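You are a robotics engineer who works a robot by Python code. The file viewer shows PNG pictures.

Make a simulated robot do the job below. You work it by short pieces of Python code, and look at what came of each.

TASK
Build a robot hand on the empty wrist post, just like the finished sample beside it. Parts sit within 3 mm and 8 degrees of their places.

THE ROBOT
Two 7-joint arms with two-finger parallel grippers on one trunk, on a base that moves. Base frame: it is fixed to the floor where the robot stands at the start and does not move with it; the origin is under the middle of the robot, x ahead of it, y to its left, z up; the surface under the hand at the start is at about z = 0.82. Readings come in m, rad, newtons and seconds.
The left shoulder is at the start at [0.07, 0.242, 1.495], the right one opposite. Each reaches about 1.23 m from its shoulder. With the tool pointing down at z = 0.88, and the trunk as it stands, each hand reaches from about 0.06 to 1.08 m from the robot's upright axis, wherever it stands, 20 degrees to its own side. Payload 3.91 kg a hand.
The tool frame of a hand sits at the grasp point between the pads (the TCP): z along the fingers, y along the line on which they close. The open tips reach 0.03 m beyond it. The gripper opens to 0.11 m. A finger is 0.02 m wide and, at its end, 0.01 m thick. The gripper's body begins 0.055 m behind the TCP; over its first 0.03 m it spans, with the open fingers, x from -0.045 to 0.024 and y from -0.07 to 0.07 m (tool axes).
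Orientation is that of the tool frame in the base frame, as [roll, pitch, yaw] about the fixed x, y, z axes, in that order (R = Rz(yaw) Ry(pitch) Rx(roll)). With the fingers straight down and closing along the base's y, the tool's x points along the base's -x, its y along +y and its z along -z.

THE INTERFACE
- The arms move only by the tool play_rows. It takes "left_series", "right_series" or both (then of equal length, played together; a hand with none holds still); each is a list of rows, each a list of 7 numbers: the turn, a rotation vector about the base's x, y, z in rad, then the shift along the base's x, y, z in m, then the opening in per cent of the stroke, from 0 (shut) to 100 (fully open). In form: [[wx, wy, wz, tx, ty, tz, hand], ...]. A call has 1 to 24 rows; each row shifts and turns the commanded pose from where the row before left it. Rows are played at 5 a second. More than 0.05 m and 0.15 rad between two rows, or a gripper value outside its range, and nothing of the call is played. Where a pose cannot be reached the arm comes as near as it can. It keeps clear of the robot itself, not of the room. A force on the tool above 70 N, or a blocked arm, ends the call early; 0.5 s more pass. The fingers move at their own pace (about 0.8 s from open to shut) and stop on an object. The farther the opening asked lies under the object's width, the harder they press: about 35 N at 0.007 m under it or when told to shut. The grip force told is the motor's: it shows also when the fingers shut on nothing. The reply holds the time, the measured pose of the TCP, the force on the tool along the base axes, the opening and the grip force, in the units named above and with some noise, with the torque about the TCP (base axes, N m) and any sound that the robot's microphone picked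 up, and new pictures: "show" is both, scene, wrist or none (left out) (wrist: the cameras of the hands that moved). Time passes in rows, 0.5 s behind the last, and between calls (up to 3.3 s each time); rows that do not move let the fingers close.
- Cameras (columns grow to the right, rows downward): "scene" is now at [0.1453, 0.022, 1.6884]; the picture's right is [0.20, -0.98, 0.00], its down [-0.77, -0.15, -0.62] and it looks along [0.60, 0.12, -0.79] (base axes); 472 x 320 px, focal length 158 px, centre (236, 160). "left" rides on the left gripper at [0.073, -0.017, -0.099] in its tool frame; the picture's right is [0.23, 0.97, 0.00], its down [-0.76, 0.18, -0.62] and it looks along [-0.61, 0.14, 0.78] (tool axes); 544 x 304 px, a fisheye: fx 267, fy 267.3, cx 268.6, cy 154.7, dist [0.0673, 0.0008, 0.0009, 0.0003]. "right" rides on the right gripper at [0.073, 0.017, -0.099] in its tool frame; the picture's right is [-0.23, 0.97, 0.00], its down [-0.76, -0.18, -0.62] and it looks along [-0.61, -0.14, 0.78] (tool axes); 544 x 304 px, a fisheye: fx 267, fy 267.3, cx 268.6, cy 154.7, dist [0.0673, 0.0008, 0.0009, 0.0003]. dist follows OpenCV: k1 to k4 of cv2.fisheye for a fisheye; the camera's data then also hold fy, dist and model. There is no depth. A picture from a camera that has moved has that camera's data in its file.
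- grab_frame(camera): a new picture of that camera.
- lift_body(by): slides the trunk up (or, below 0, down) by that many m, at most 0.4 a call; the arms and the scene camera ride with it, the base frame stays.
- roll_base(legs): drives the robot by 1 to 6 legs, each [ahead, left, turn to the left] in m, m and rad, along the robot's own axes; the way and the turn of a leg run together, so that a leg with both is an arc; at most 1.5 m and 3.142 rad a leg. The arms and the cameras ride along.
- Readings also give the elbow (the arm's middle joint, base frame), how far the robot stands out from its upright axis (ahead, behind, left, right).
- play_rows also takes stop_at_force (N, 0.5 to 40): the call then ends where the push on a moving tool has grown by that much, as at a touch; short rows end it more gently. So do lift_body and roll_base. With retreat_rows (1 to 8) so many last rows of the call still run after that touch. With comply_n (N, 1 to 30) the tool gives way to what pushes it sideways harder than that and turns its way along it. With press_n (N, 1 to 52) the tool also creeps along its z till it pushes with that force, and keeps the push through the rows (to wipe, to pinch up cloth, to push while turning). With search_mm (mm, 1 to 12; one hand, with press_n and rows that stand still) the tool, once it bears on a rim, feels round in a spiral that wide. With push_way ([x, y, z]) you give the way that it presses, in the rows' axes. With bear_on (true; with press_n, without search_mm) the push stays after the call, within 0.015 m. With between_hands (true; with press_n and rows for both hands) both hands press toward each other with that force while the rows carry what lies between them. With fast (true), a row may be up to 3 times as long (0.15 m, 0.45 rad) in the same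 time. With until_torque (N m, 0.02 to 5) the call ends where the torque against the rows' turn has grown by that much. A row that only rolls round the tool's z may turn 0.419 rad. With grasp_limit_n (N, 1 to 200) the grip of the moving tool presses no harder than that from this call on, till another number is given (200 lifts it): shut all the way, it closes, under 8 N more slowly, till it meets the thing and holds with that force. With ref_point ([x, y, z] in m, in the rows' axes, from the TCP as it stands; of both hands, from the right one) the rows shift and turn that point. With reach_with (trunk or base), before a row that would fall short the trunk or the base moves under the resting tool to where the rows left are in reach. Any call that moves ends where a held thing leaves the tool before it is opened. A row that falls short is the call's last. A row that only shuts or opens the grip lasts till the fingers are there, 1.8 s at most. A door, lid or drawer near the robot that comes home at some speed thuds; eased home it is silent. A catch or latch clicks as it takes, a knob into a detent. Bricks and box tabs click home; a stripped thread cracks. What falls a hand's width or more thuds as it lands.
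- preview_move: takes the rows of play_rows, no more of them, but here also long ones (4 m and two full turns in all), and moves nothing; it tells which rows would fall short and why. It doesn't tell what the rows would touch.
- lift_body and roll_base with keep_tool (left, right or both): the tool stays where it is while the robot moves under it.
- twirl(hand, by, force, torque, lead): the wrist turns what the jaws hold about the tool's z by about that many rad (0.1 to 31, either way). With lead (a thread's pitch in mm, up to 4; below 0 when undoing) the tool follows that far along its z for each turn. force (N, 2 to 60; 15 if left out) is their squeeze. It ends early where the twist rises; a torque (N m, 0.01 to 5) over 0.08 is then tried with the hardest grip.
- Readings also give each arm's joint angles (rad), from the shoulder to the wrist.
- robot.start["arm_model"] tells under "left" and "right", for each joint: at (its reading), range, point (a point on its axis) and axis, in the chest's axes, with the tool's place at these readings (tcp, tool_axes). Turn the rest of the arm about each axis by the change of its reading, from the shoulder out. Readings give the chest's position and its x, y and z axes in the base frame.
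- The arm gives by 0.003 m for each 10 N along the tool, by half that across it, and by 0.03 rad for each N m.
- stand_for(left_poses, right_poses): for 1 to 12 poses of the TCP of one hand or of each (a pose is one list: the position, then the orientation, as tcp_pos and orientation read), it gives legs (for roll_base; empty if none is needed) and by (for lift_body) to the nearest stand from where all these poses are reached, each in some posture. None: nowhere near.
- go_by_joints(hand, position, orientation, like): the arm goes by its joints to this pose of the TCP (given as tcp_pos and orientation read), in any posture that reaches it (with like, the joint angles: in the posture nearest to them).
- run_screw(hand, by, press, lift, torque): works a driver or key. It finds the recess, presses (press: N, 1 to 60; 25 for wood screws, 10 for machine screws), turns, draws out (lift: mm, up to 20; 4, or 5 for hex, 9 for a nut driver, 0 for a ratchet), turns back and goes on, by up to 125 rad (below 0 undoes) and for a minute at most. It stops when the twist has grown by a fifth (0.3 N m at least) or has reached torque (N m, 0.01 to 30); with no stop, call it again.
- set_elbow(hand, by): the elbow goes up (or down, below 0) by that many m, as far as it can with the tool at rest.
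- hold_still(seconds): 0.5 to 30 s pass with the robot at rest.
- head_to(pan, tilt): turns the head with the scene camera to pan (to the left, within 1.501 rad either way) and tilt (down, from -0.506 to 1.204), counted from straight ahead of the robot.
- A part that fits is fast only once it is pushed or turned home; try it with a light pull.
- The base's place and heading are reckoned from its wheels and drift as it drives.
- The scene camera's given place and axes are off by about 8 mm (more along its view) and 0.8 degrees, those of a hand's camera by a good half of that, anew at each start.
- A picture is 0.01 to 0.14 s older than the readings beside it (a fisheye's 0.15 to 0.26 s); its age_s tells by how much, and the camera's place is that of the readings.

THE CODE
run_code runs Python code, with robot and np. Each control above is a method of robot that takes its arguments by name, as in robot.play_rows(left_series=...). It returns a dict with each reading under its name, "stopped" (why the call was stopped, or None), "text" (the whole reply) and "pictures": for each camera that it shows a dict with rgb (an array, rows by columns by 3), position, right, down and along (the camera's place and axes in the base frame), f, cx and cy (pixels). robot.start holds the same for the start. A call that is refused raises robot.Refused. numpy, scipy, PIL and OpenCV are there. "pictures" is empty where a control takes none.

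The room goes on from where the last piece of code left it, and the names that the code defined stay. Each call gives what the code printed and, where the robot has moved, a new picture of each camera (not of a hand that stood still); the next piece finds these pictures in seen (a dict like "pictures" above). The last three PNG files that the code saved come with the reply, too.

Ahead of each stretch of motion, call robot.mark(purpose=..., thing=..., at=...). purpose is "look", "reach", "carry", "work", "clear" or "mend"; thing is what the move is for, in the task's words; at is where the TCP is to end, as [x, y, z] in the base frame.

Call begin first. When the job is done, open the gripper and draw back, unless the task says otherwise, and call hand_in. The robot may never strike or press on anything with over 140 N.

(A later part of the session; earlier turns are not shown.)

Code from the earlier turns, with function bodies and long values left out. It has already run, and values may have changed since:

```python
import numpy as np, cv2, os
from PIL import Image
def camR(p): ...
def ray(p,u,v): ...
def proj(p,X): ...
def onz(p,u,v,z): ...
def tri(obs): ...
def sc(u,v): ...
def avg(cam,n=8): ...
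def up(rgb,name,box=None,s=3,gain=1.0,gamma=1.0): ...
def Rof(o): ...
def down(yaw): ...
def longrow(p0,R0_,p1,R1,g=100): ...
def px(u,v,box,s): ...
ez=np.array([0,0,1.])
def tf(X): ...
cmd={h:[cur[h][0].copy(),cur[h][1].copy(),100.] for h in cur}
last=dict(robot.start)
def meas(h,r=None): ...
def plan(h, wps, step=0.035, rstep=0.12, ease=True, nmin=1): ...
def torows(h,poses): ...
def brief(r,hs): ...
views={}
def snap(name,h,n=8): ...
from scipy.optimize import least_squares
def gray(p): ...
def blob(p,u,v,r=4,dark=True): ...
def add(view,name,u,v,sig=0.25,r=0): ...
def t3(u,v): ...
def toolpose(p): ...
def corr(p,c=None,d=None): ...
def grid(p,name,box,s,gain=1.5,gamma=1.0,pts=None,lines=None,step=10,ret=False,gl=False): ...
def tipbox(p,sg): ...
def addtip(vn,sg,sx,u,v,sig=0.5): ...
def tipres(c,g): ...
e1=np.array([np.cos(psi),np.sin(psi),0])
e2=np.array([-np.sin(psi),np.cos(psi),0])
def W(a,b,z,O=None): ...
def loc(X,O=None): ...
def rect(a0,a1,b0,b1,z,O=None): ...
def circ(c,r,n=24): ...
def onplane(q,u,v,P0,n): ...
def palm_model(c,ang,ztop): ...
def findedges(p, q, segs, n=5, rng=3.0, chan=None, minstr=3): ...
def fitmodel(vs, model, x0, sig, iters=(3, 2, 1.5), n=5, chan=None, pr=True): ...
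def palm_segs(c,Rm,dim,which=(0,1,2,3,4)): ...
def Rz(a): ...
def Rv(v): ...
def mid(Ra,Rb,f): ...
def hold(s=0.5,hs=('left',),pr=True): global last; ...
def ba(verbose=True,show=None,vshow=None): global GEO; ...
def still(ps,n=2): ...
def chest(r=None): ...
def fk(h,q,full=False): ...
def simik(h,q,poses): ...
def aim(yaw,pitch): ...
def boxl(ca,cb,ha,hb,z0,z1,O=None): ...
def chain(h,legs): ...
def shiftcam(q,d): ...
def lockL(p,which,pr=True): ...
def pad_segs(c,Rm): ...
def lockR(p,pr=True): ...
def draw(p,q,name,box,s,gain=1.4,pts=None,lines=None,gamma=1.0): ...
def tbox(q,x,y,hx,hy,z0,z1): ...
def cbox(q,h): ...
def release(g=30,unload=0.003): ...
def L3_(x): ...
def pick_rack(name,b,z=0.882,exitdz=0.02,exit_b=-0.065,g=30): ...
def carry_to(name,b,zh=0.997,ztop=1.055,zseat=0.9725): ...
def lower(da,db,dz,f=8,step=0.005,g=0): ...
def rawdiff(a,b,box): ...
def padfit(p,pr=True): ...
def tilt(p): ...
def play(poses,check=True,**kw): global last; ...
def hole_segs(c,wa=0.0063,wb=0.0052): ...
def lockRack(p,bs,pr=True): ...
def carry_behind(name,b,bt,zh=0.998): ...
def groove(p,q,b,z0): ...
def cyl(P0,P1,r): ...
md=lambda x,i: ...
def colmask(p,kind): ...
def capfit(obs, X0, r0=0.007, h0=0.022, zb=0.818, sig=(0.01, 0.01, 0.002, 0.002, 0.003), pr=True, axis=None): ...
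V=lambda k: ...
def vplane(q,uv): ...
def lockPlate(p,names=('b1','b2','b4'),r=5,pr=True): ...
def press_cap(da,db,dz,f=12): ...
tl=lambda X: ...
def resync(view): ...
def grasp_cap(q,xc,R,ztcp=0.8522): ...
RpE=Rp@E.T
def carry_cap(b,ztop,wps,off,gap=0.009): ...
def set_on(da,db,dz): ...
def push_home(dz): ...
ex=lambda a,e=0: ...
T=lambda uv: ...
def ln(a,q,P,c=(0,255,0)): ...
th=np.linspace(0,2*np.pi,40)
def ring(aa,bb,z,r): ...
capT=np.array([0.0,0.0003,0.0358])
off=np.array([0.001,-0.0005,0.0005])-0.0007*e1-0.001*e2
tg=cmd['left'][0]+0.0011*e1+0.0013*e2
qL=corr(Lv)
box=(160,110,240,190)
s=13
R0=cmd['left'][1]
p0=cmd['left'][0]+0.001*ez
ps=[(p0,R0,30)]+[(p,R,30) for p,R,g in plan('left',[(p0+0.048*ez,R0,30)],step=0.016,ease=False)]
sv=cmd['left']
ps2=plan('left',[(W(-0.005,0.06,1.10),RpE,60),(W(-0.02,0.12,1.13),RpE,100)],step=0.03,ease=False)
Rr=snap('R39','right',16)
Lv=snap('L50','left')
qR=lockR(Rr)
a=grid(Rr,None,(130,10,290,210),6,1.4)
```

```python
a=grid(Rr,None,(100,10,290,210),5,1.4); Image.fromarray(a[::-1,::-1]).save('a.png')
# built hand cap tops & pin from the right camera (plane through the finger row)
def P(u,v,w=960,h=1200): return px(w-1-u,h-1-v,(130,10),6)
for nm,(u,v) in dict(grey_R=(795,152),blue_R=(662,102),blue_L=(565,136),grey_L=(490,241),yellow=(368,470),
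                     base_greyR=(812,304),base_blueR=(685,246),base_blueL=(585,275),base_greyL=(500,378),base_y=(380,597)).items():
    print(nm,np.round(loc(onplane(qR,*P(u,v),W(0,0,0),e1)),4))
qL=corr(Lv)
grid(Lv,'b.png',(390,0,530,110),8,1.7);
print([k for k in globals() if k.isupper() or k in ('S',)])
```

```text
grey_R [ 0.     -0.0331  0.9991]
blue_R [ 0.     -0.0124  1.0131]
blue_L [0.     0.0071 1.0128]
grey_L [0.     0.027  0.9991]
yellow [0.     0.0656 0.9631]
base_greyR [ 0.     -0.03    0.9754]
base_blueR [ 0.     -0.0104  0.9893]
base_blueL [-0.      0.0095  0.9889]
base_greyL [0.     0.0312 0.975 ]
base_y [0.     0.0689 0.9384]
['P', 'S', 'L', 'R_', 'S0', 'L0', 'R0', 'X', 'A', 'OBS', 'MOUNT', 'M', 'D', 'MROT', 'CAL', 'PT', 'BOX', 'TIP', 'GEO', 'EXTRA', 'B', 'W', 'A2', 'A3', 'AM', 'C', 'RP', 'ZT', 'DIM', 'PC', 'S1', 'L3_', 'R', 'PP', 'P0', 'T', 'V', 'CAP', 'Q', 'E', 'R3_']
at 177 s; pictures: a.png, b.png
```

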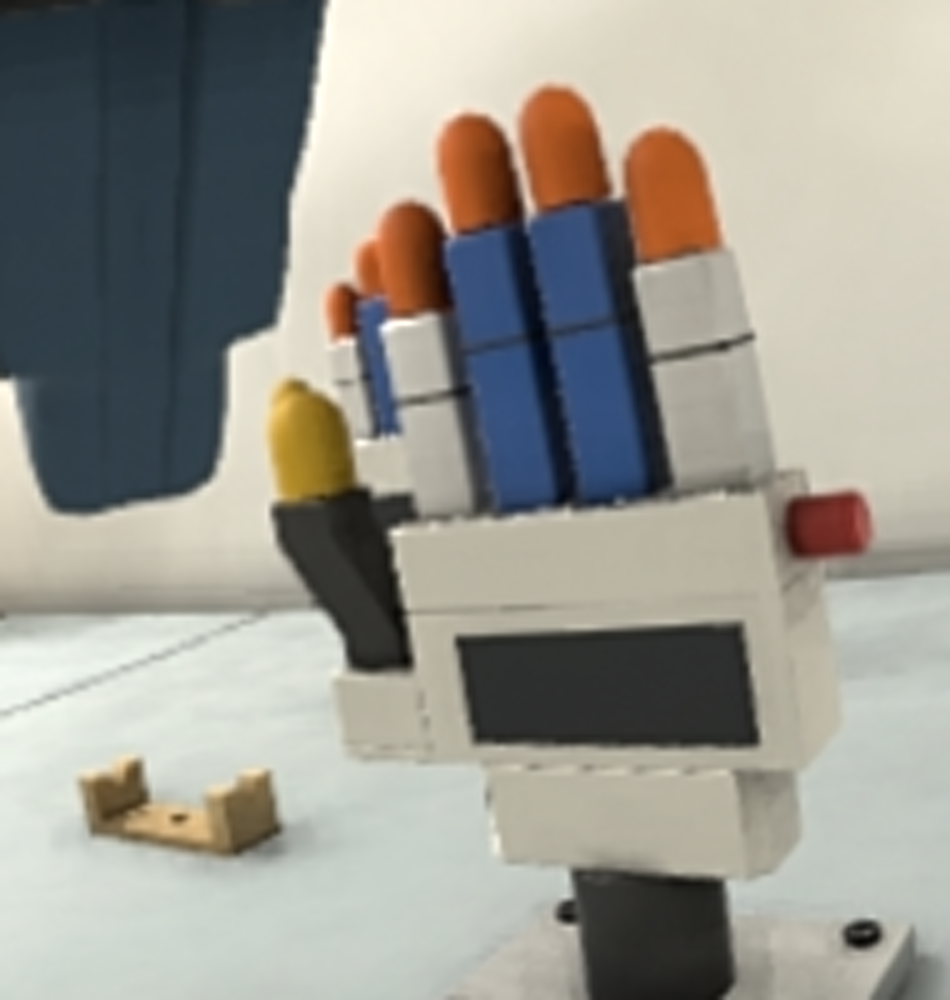

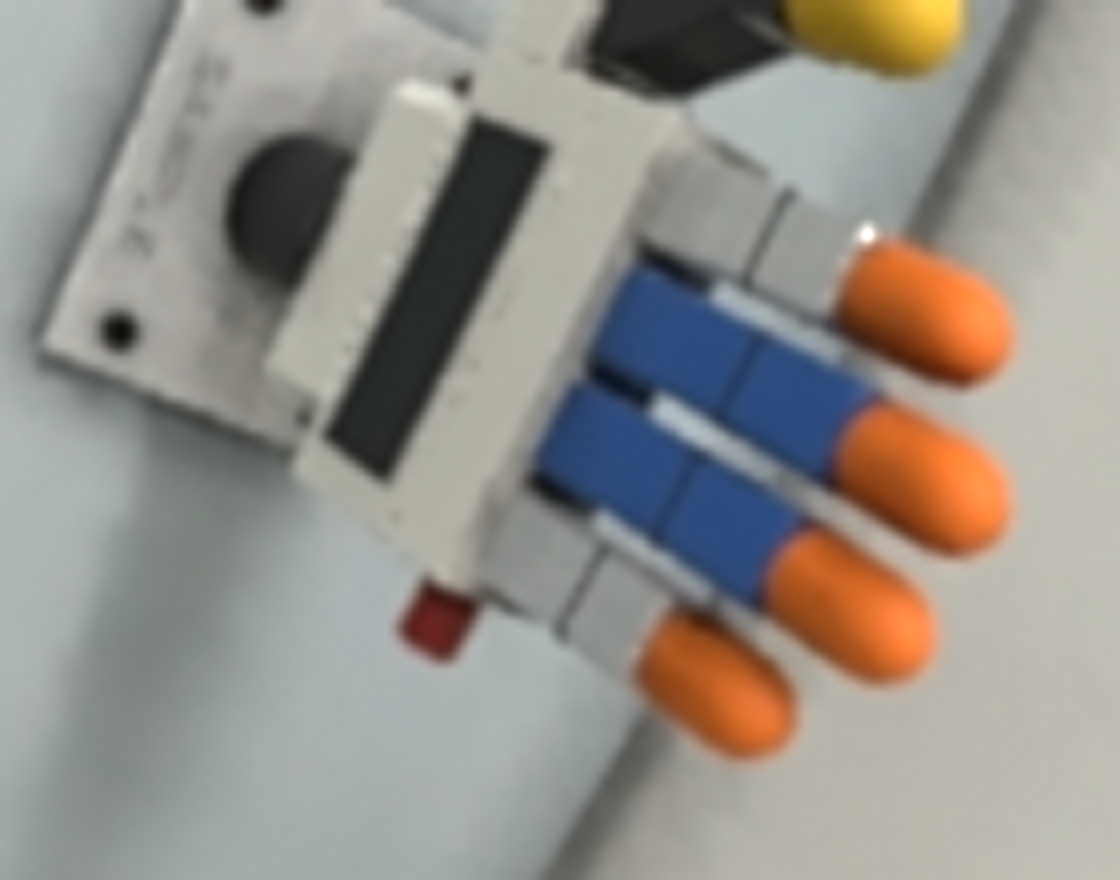

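```python
for nm,(u,v) in dict(grey_R=(798,200),blue_R=(668,147),blue_L=(568,179),grey_L=(493,281),yellow=(366,511)).items():
    print(nm,np.round(loc(onplane(qR,*P(u,v),W(0,0,0),e1)),4))
# fit the sample's pose from the left camera with the built hand's measured layout
dom={'gR':(-0.03,0.9905),'bR':(-0.01,1.0045),'bL':(0.01,1.0045),'gL':(0.03,0.9905),'y':(0.069,0.9555)}
obsS={'gR':(742,706),'bR':(880,628),'bL':(955,497),'gL':(958,328),'y':(902,20)}
uv=np.array([px(*obsS[k],(390,0),8) for k in dom]); 
ex=[((-0.0555,0.0,0.922),px(420,645,(390,0),8))]
def f(x):
    o=W(x[0],x[1],0); R=Rz(x[2]); pts=np.array([o+R@(b*e2)+(z+x[3])*ez for b,z in dom.values()])
    return np.concatenate([(proj(qL,pts)-uv).ravel()/0.3,[x[3]/0.001]])
s_=least_squares(f,[0.22,0.16,0,0],x_scale=.001); print(np.round(s_.x,4),np.round(s_.fun[:-1]*0.3,2))
x=s_.x; o=W(x[0],x[1],0); R=Rz(x[2])
print('sample pin end',np.round(R.T@(onplane(qL,*px(420,645,(390,0),8),o,R@e1)-o)@np.array([e1,e2,ez]).T,4))
print('built pin end',np.round(loc(onplane(qR,*px(949-862,999-522,(100,10),5),W(0,0,0),e1)),4))
sc=robot.grab_frame(camera='scene'); sp=sc['pictures']['scene'] if 'pictures' in sc else sc
a1=cv2.resize(np.asarray(sp['rgb'])[110:230,20:310],None,fx=4,fy=4,interpolation=cv2.INTER_CUBIC)
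a0=cv2.resize(np.asarray(robot.start['pictures']['scene']['rgb'])[110:230,20:310],None,fx=4,fy=4,interpolation=cv2.INTER_CUBIC)
Image.fromarray(np.clip(np.concatenate([a0,a1],0)*1.4,0,255).astype(np.uint8)).save('a.png')
```

```text
grey_R [ 0.     -0.0317  0.9917]
blue_R [ 0.     -0.0115  1.0057]
blue_L [-0.      0.0085  1.0056]
grey_L [0.     0.0283 0.9921]
yellow [0.     0.0681 0.9554]
[0.2208 0.1901 0.0003 0.0003] [ 0.48  0.   -0.14 -0.15 -0.35  0.09 -0.55  0.3   0.59 -0.31]
sample pin end [ 0.     -0.0548  0.9192]
built pin end [ 0.     -0.0554  0.9212]
at 177 s; pictures: a.png
```

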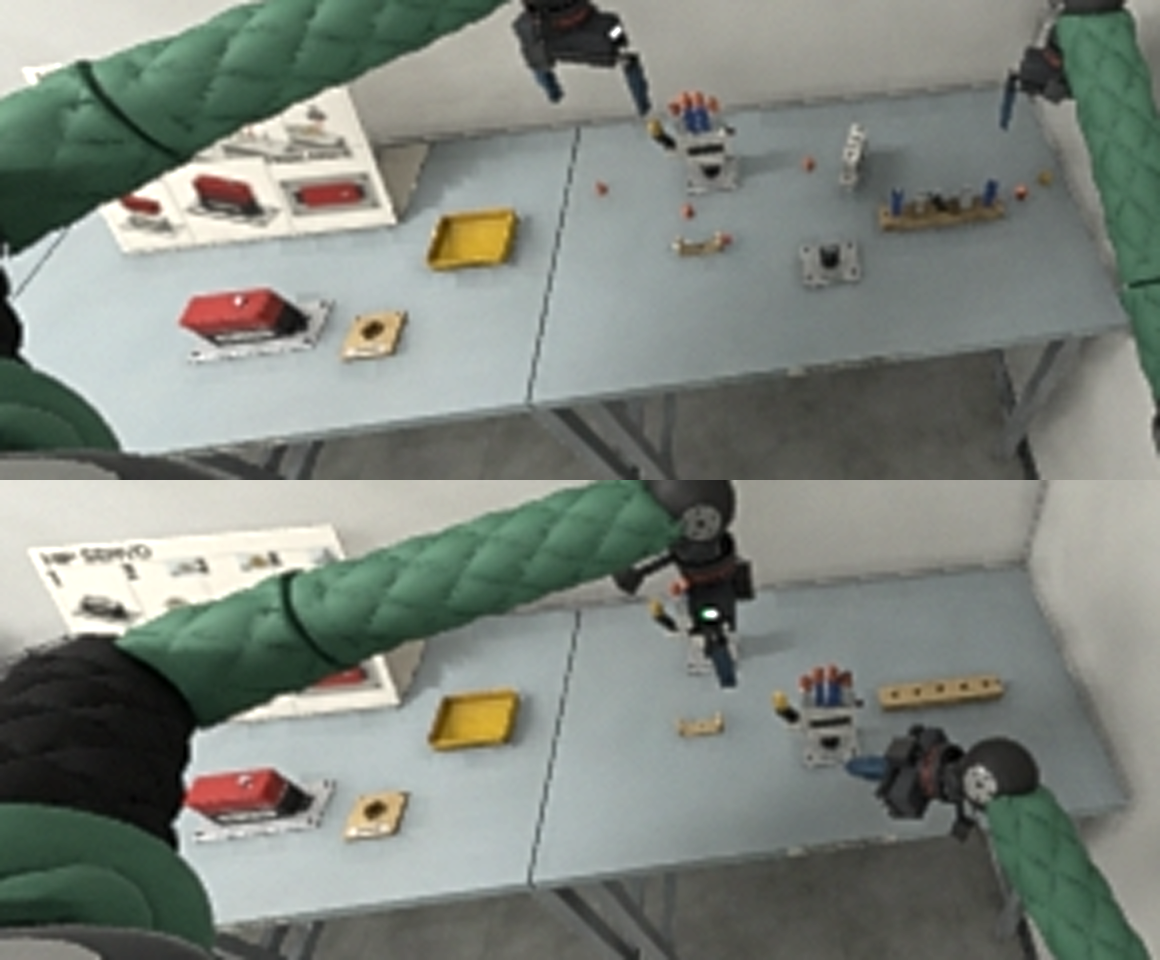

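```python
qLp=lockPlate(Lv)
import io,contextlib
qRp=tilt(Rr)
box=(225,55,315,195); s=8
a=grid(Lv,None,box,s,1.7)
for k,(b,z) in dom.items():
    ln(a,qLp,ring(0,b,z,0.0077),(0,255,0))
Image.fromarray(a).save('a.png')
box=(130,95,260,200); s=9
a=grid(Rr,None,box,s,1.4)
for k,(b,z) in dom.items():
    c=W(0,b,z); d=c-qRp['position']; d/=np.linalg.norm(d); u_=np.cross(d,ez); u_/=np.linalg.norm(u_); v_=np.cross(d,u_)
    ln(a,qRp,[c+0.0077*(np.cos(t)*u_+np.sin(t)*v_) for t in th],(0,255,0))
Image.fromarray(a[::-1,::-1]).save('b.png')
```

```text
lock shift [ 1.13 -1.06  0.81] res [-0.53  0.55 -0.63  0.17  1.17 -0.52]
palm tilt deg -0.02 shift e2,z [-0.14 -0.08]
at 177 s; pictures: a.png, b.png
```

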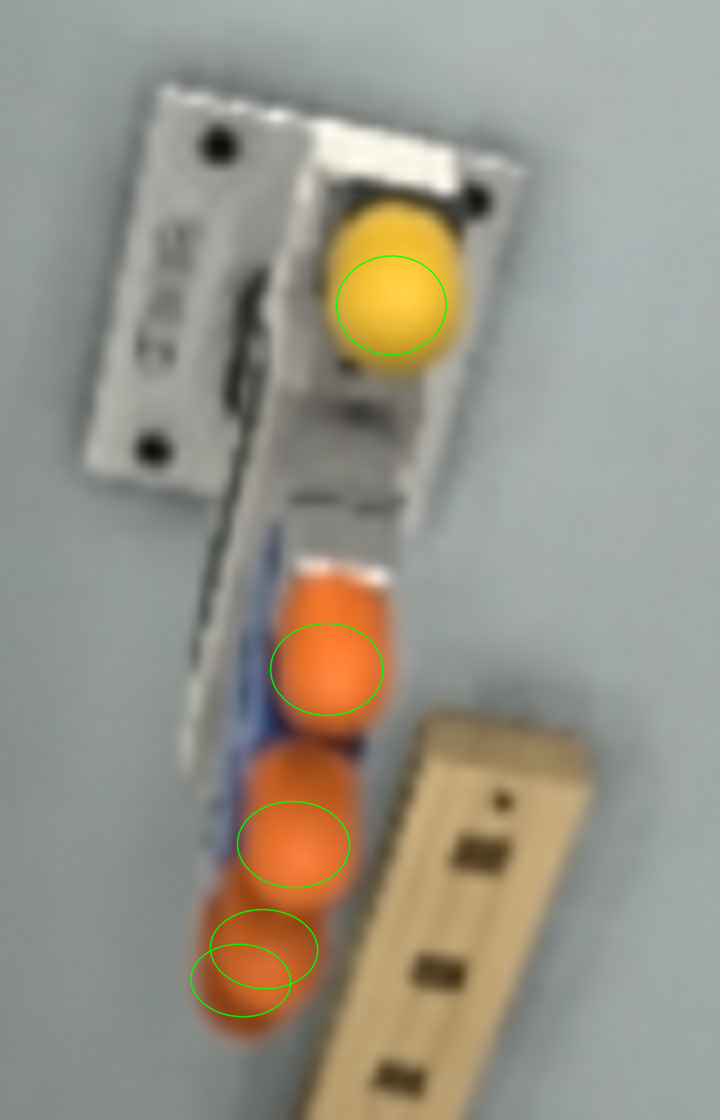

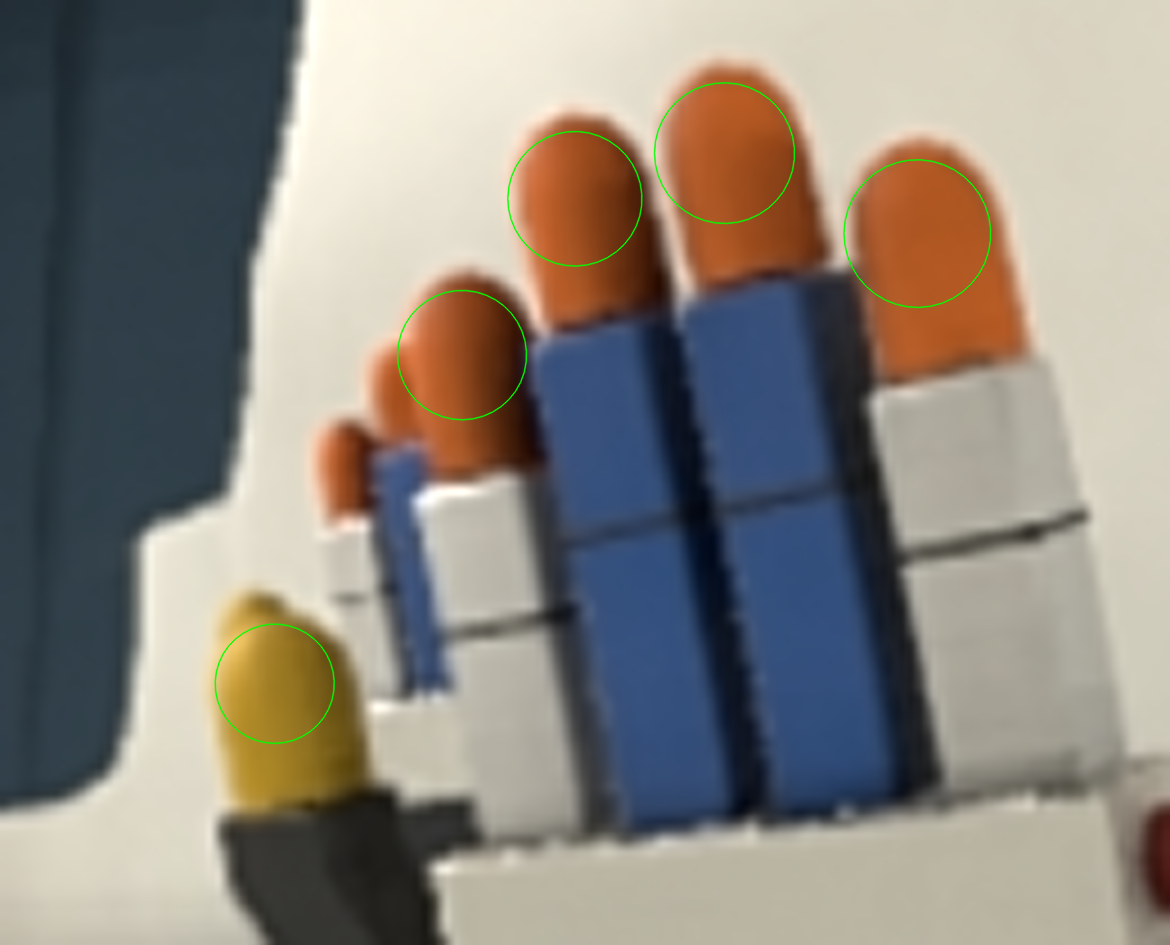

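```python
pR,RR,_g=cmd['right']; tg=pR-0.07*RR[:,2]+0.02*ez
robot.mark(purpose='clear',thing='built robot hand',at=L3_(tg))
r=play({'right':still(plan('right',[(tg,RR,100)],step=0.022),1)})
Rr=snap('R40','right')
a=grid(Rr,None,(110,10,330,210),5,1.4); Image.fromarray(a[::-1,::-1]).save('a.png')
```

```text
t 178.9 stopped: None
right pos [0.5434 0.0337 1.0418] err mm [ 1.1 -2.4  1.2] rot err deg [ 0.42  0.58 -0.28] F [-0.2, 0.5, 0.4] M [0.01, -0.01, 0.03] gap 0.1101 gf 0.0 elbow [-0.0233 -0.425   0.9851] q [0.028, 0.347, -0.518, 2.152, 0.908, -1.138, -0.614]
  > right joints allow a turn about the tool's z of: [1.745, -5.236]
at 179 s; pictures: scene, right, a.png
```

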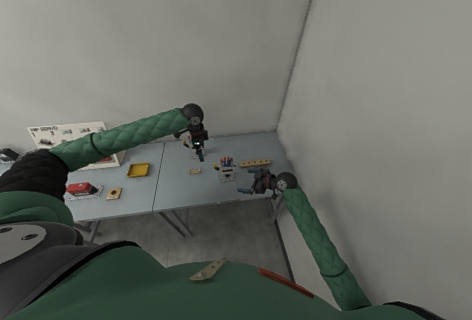

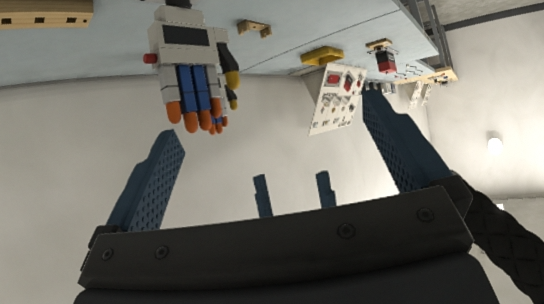

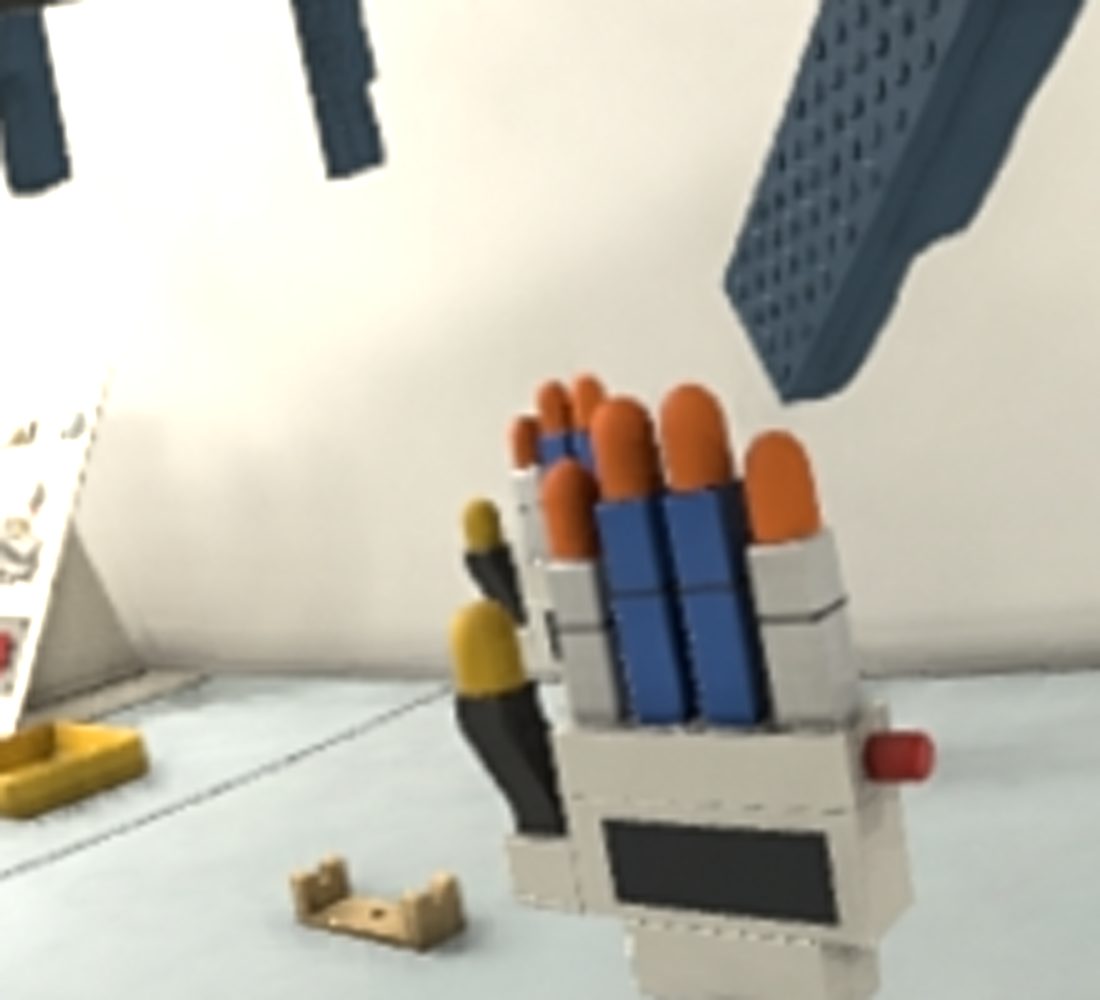

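Request:
hand_in()

```text
Handed in.
```

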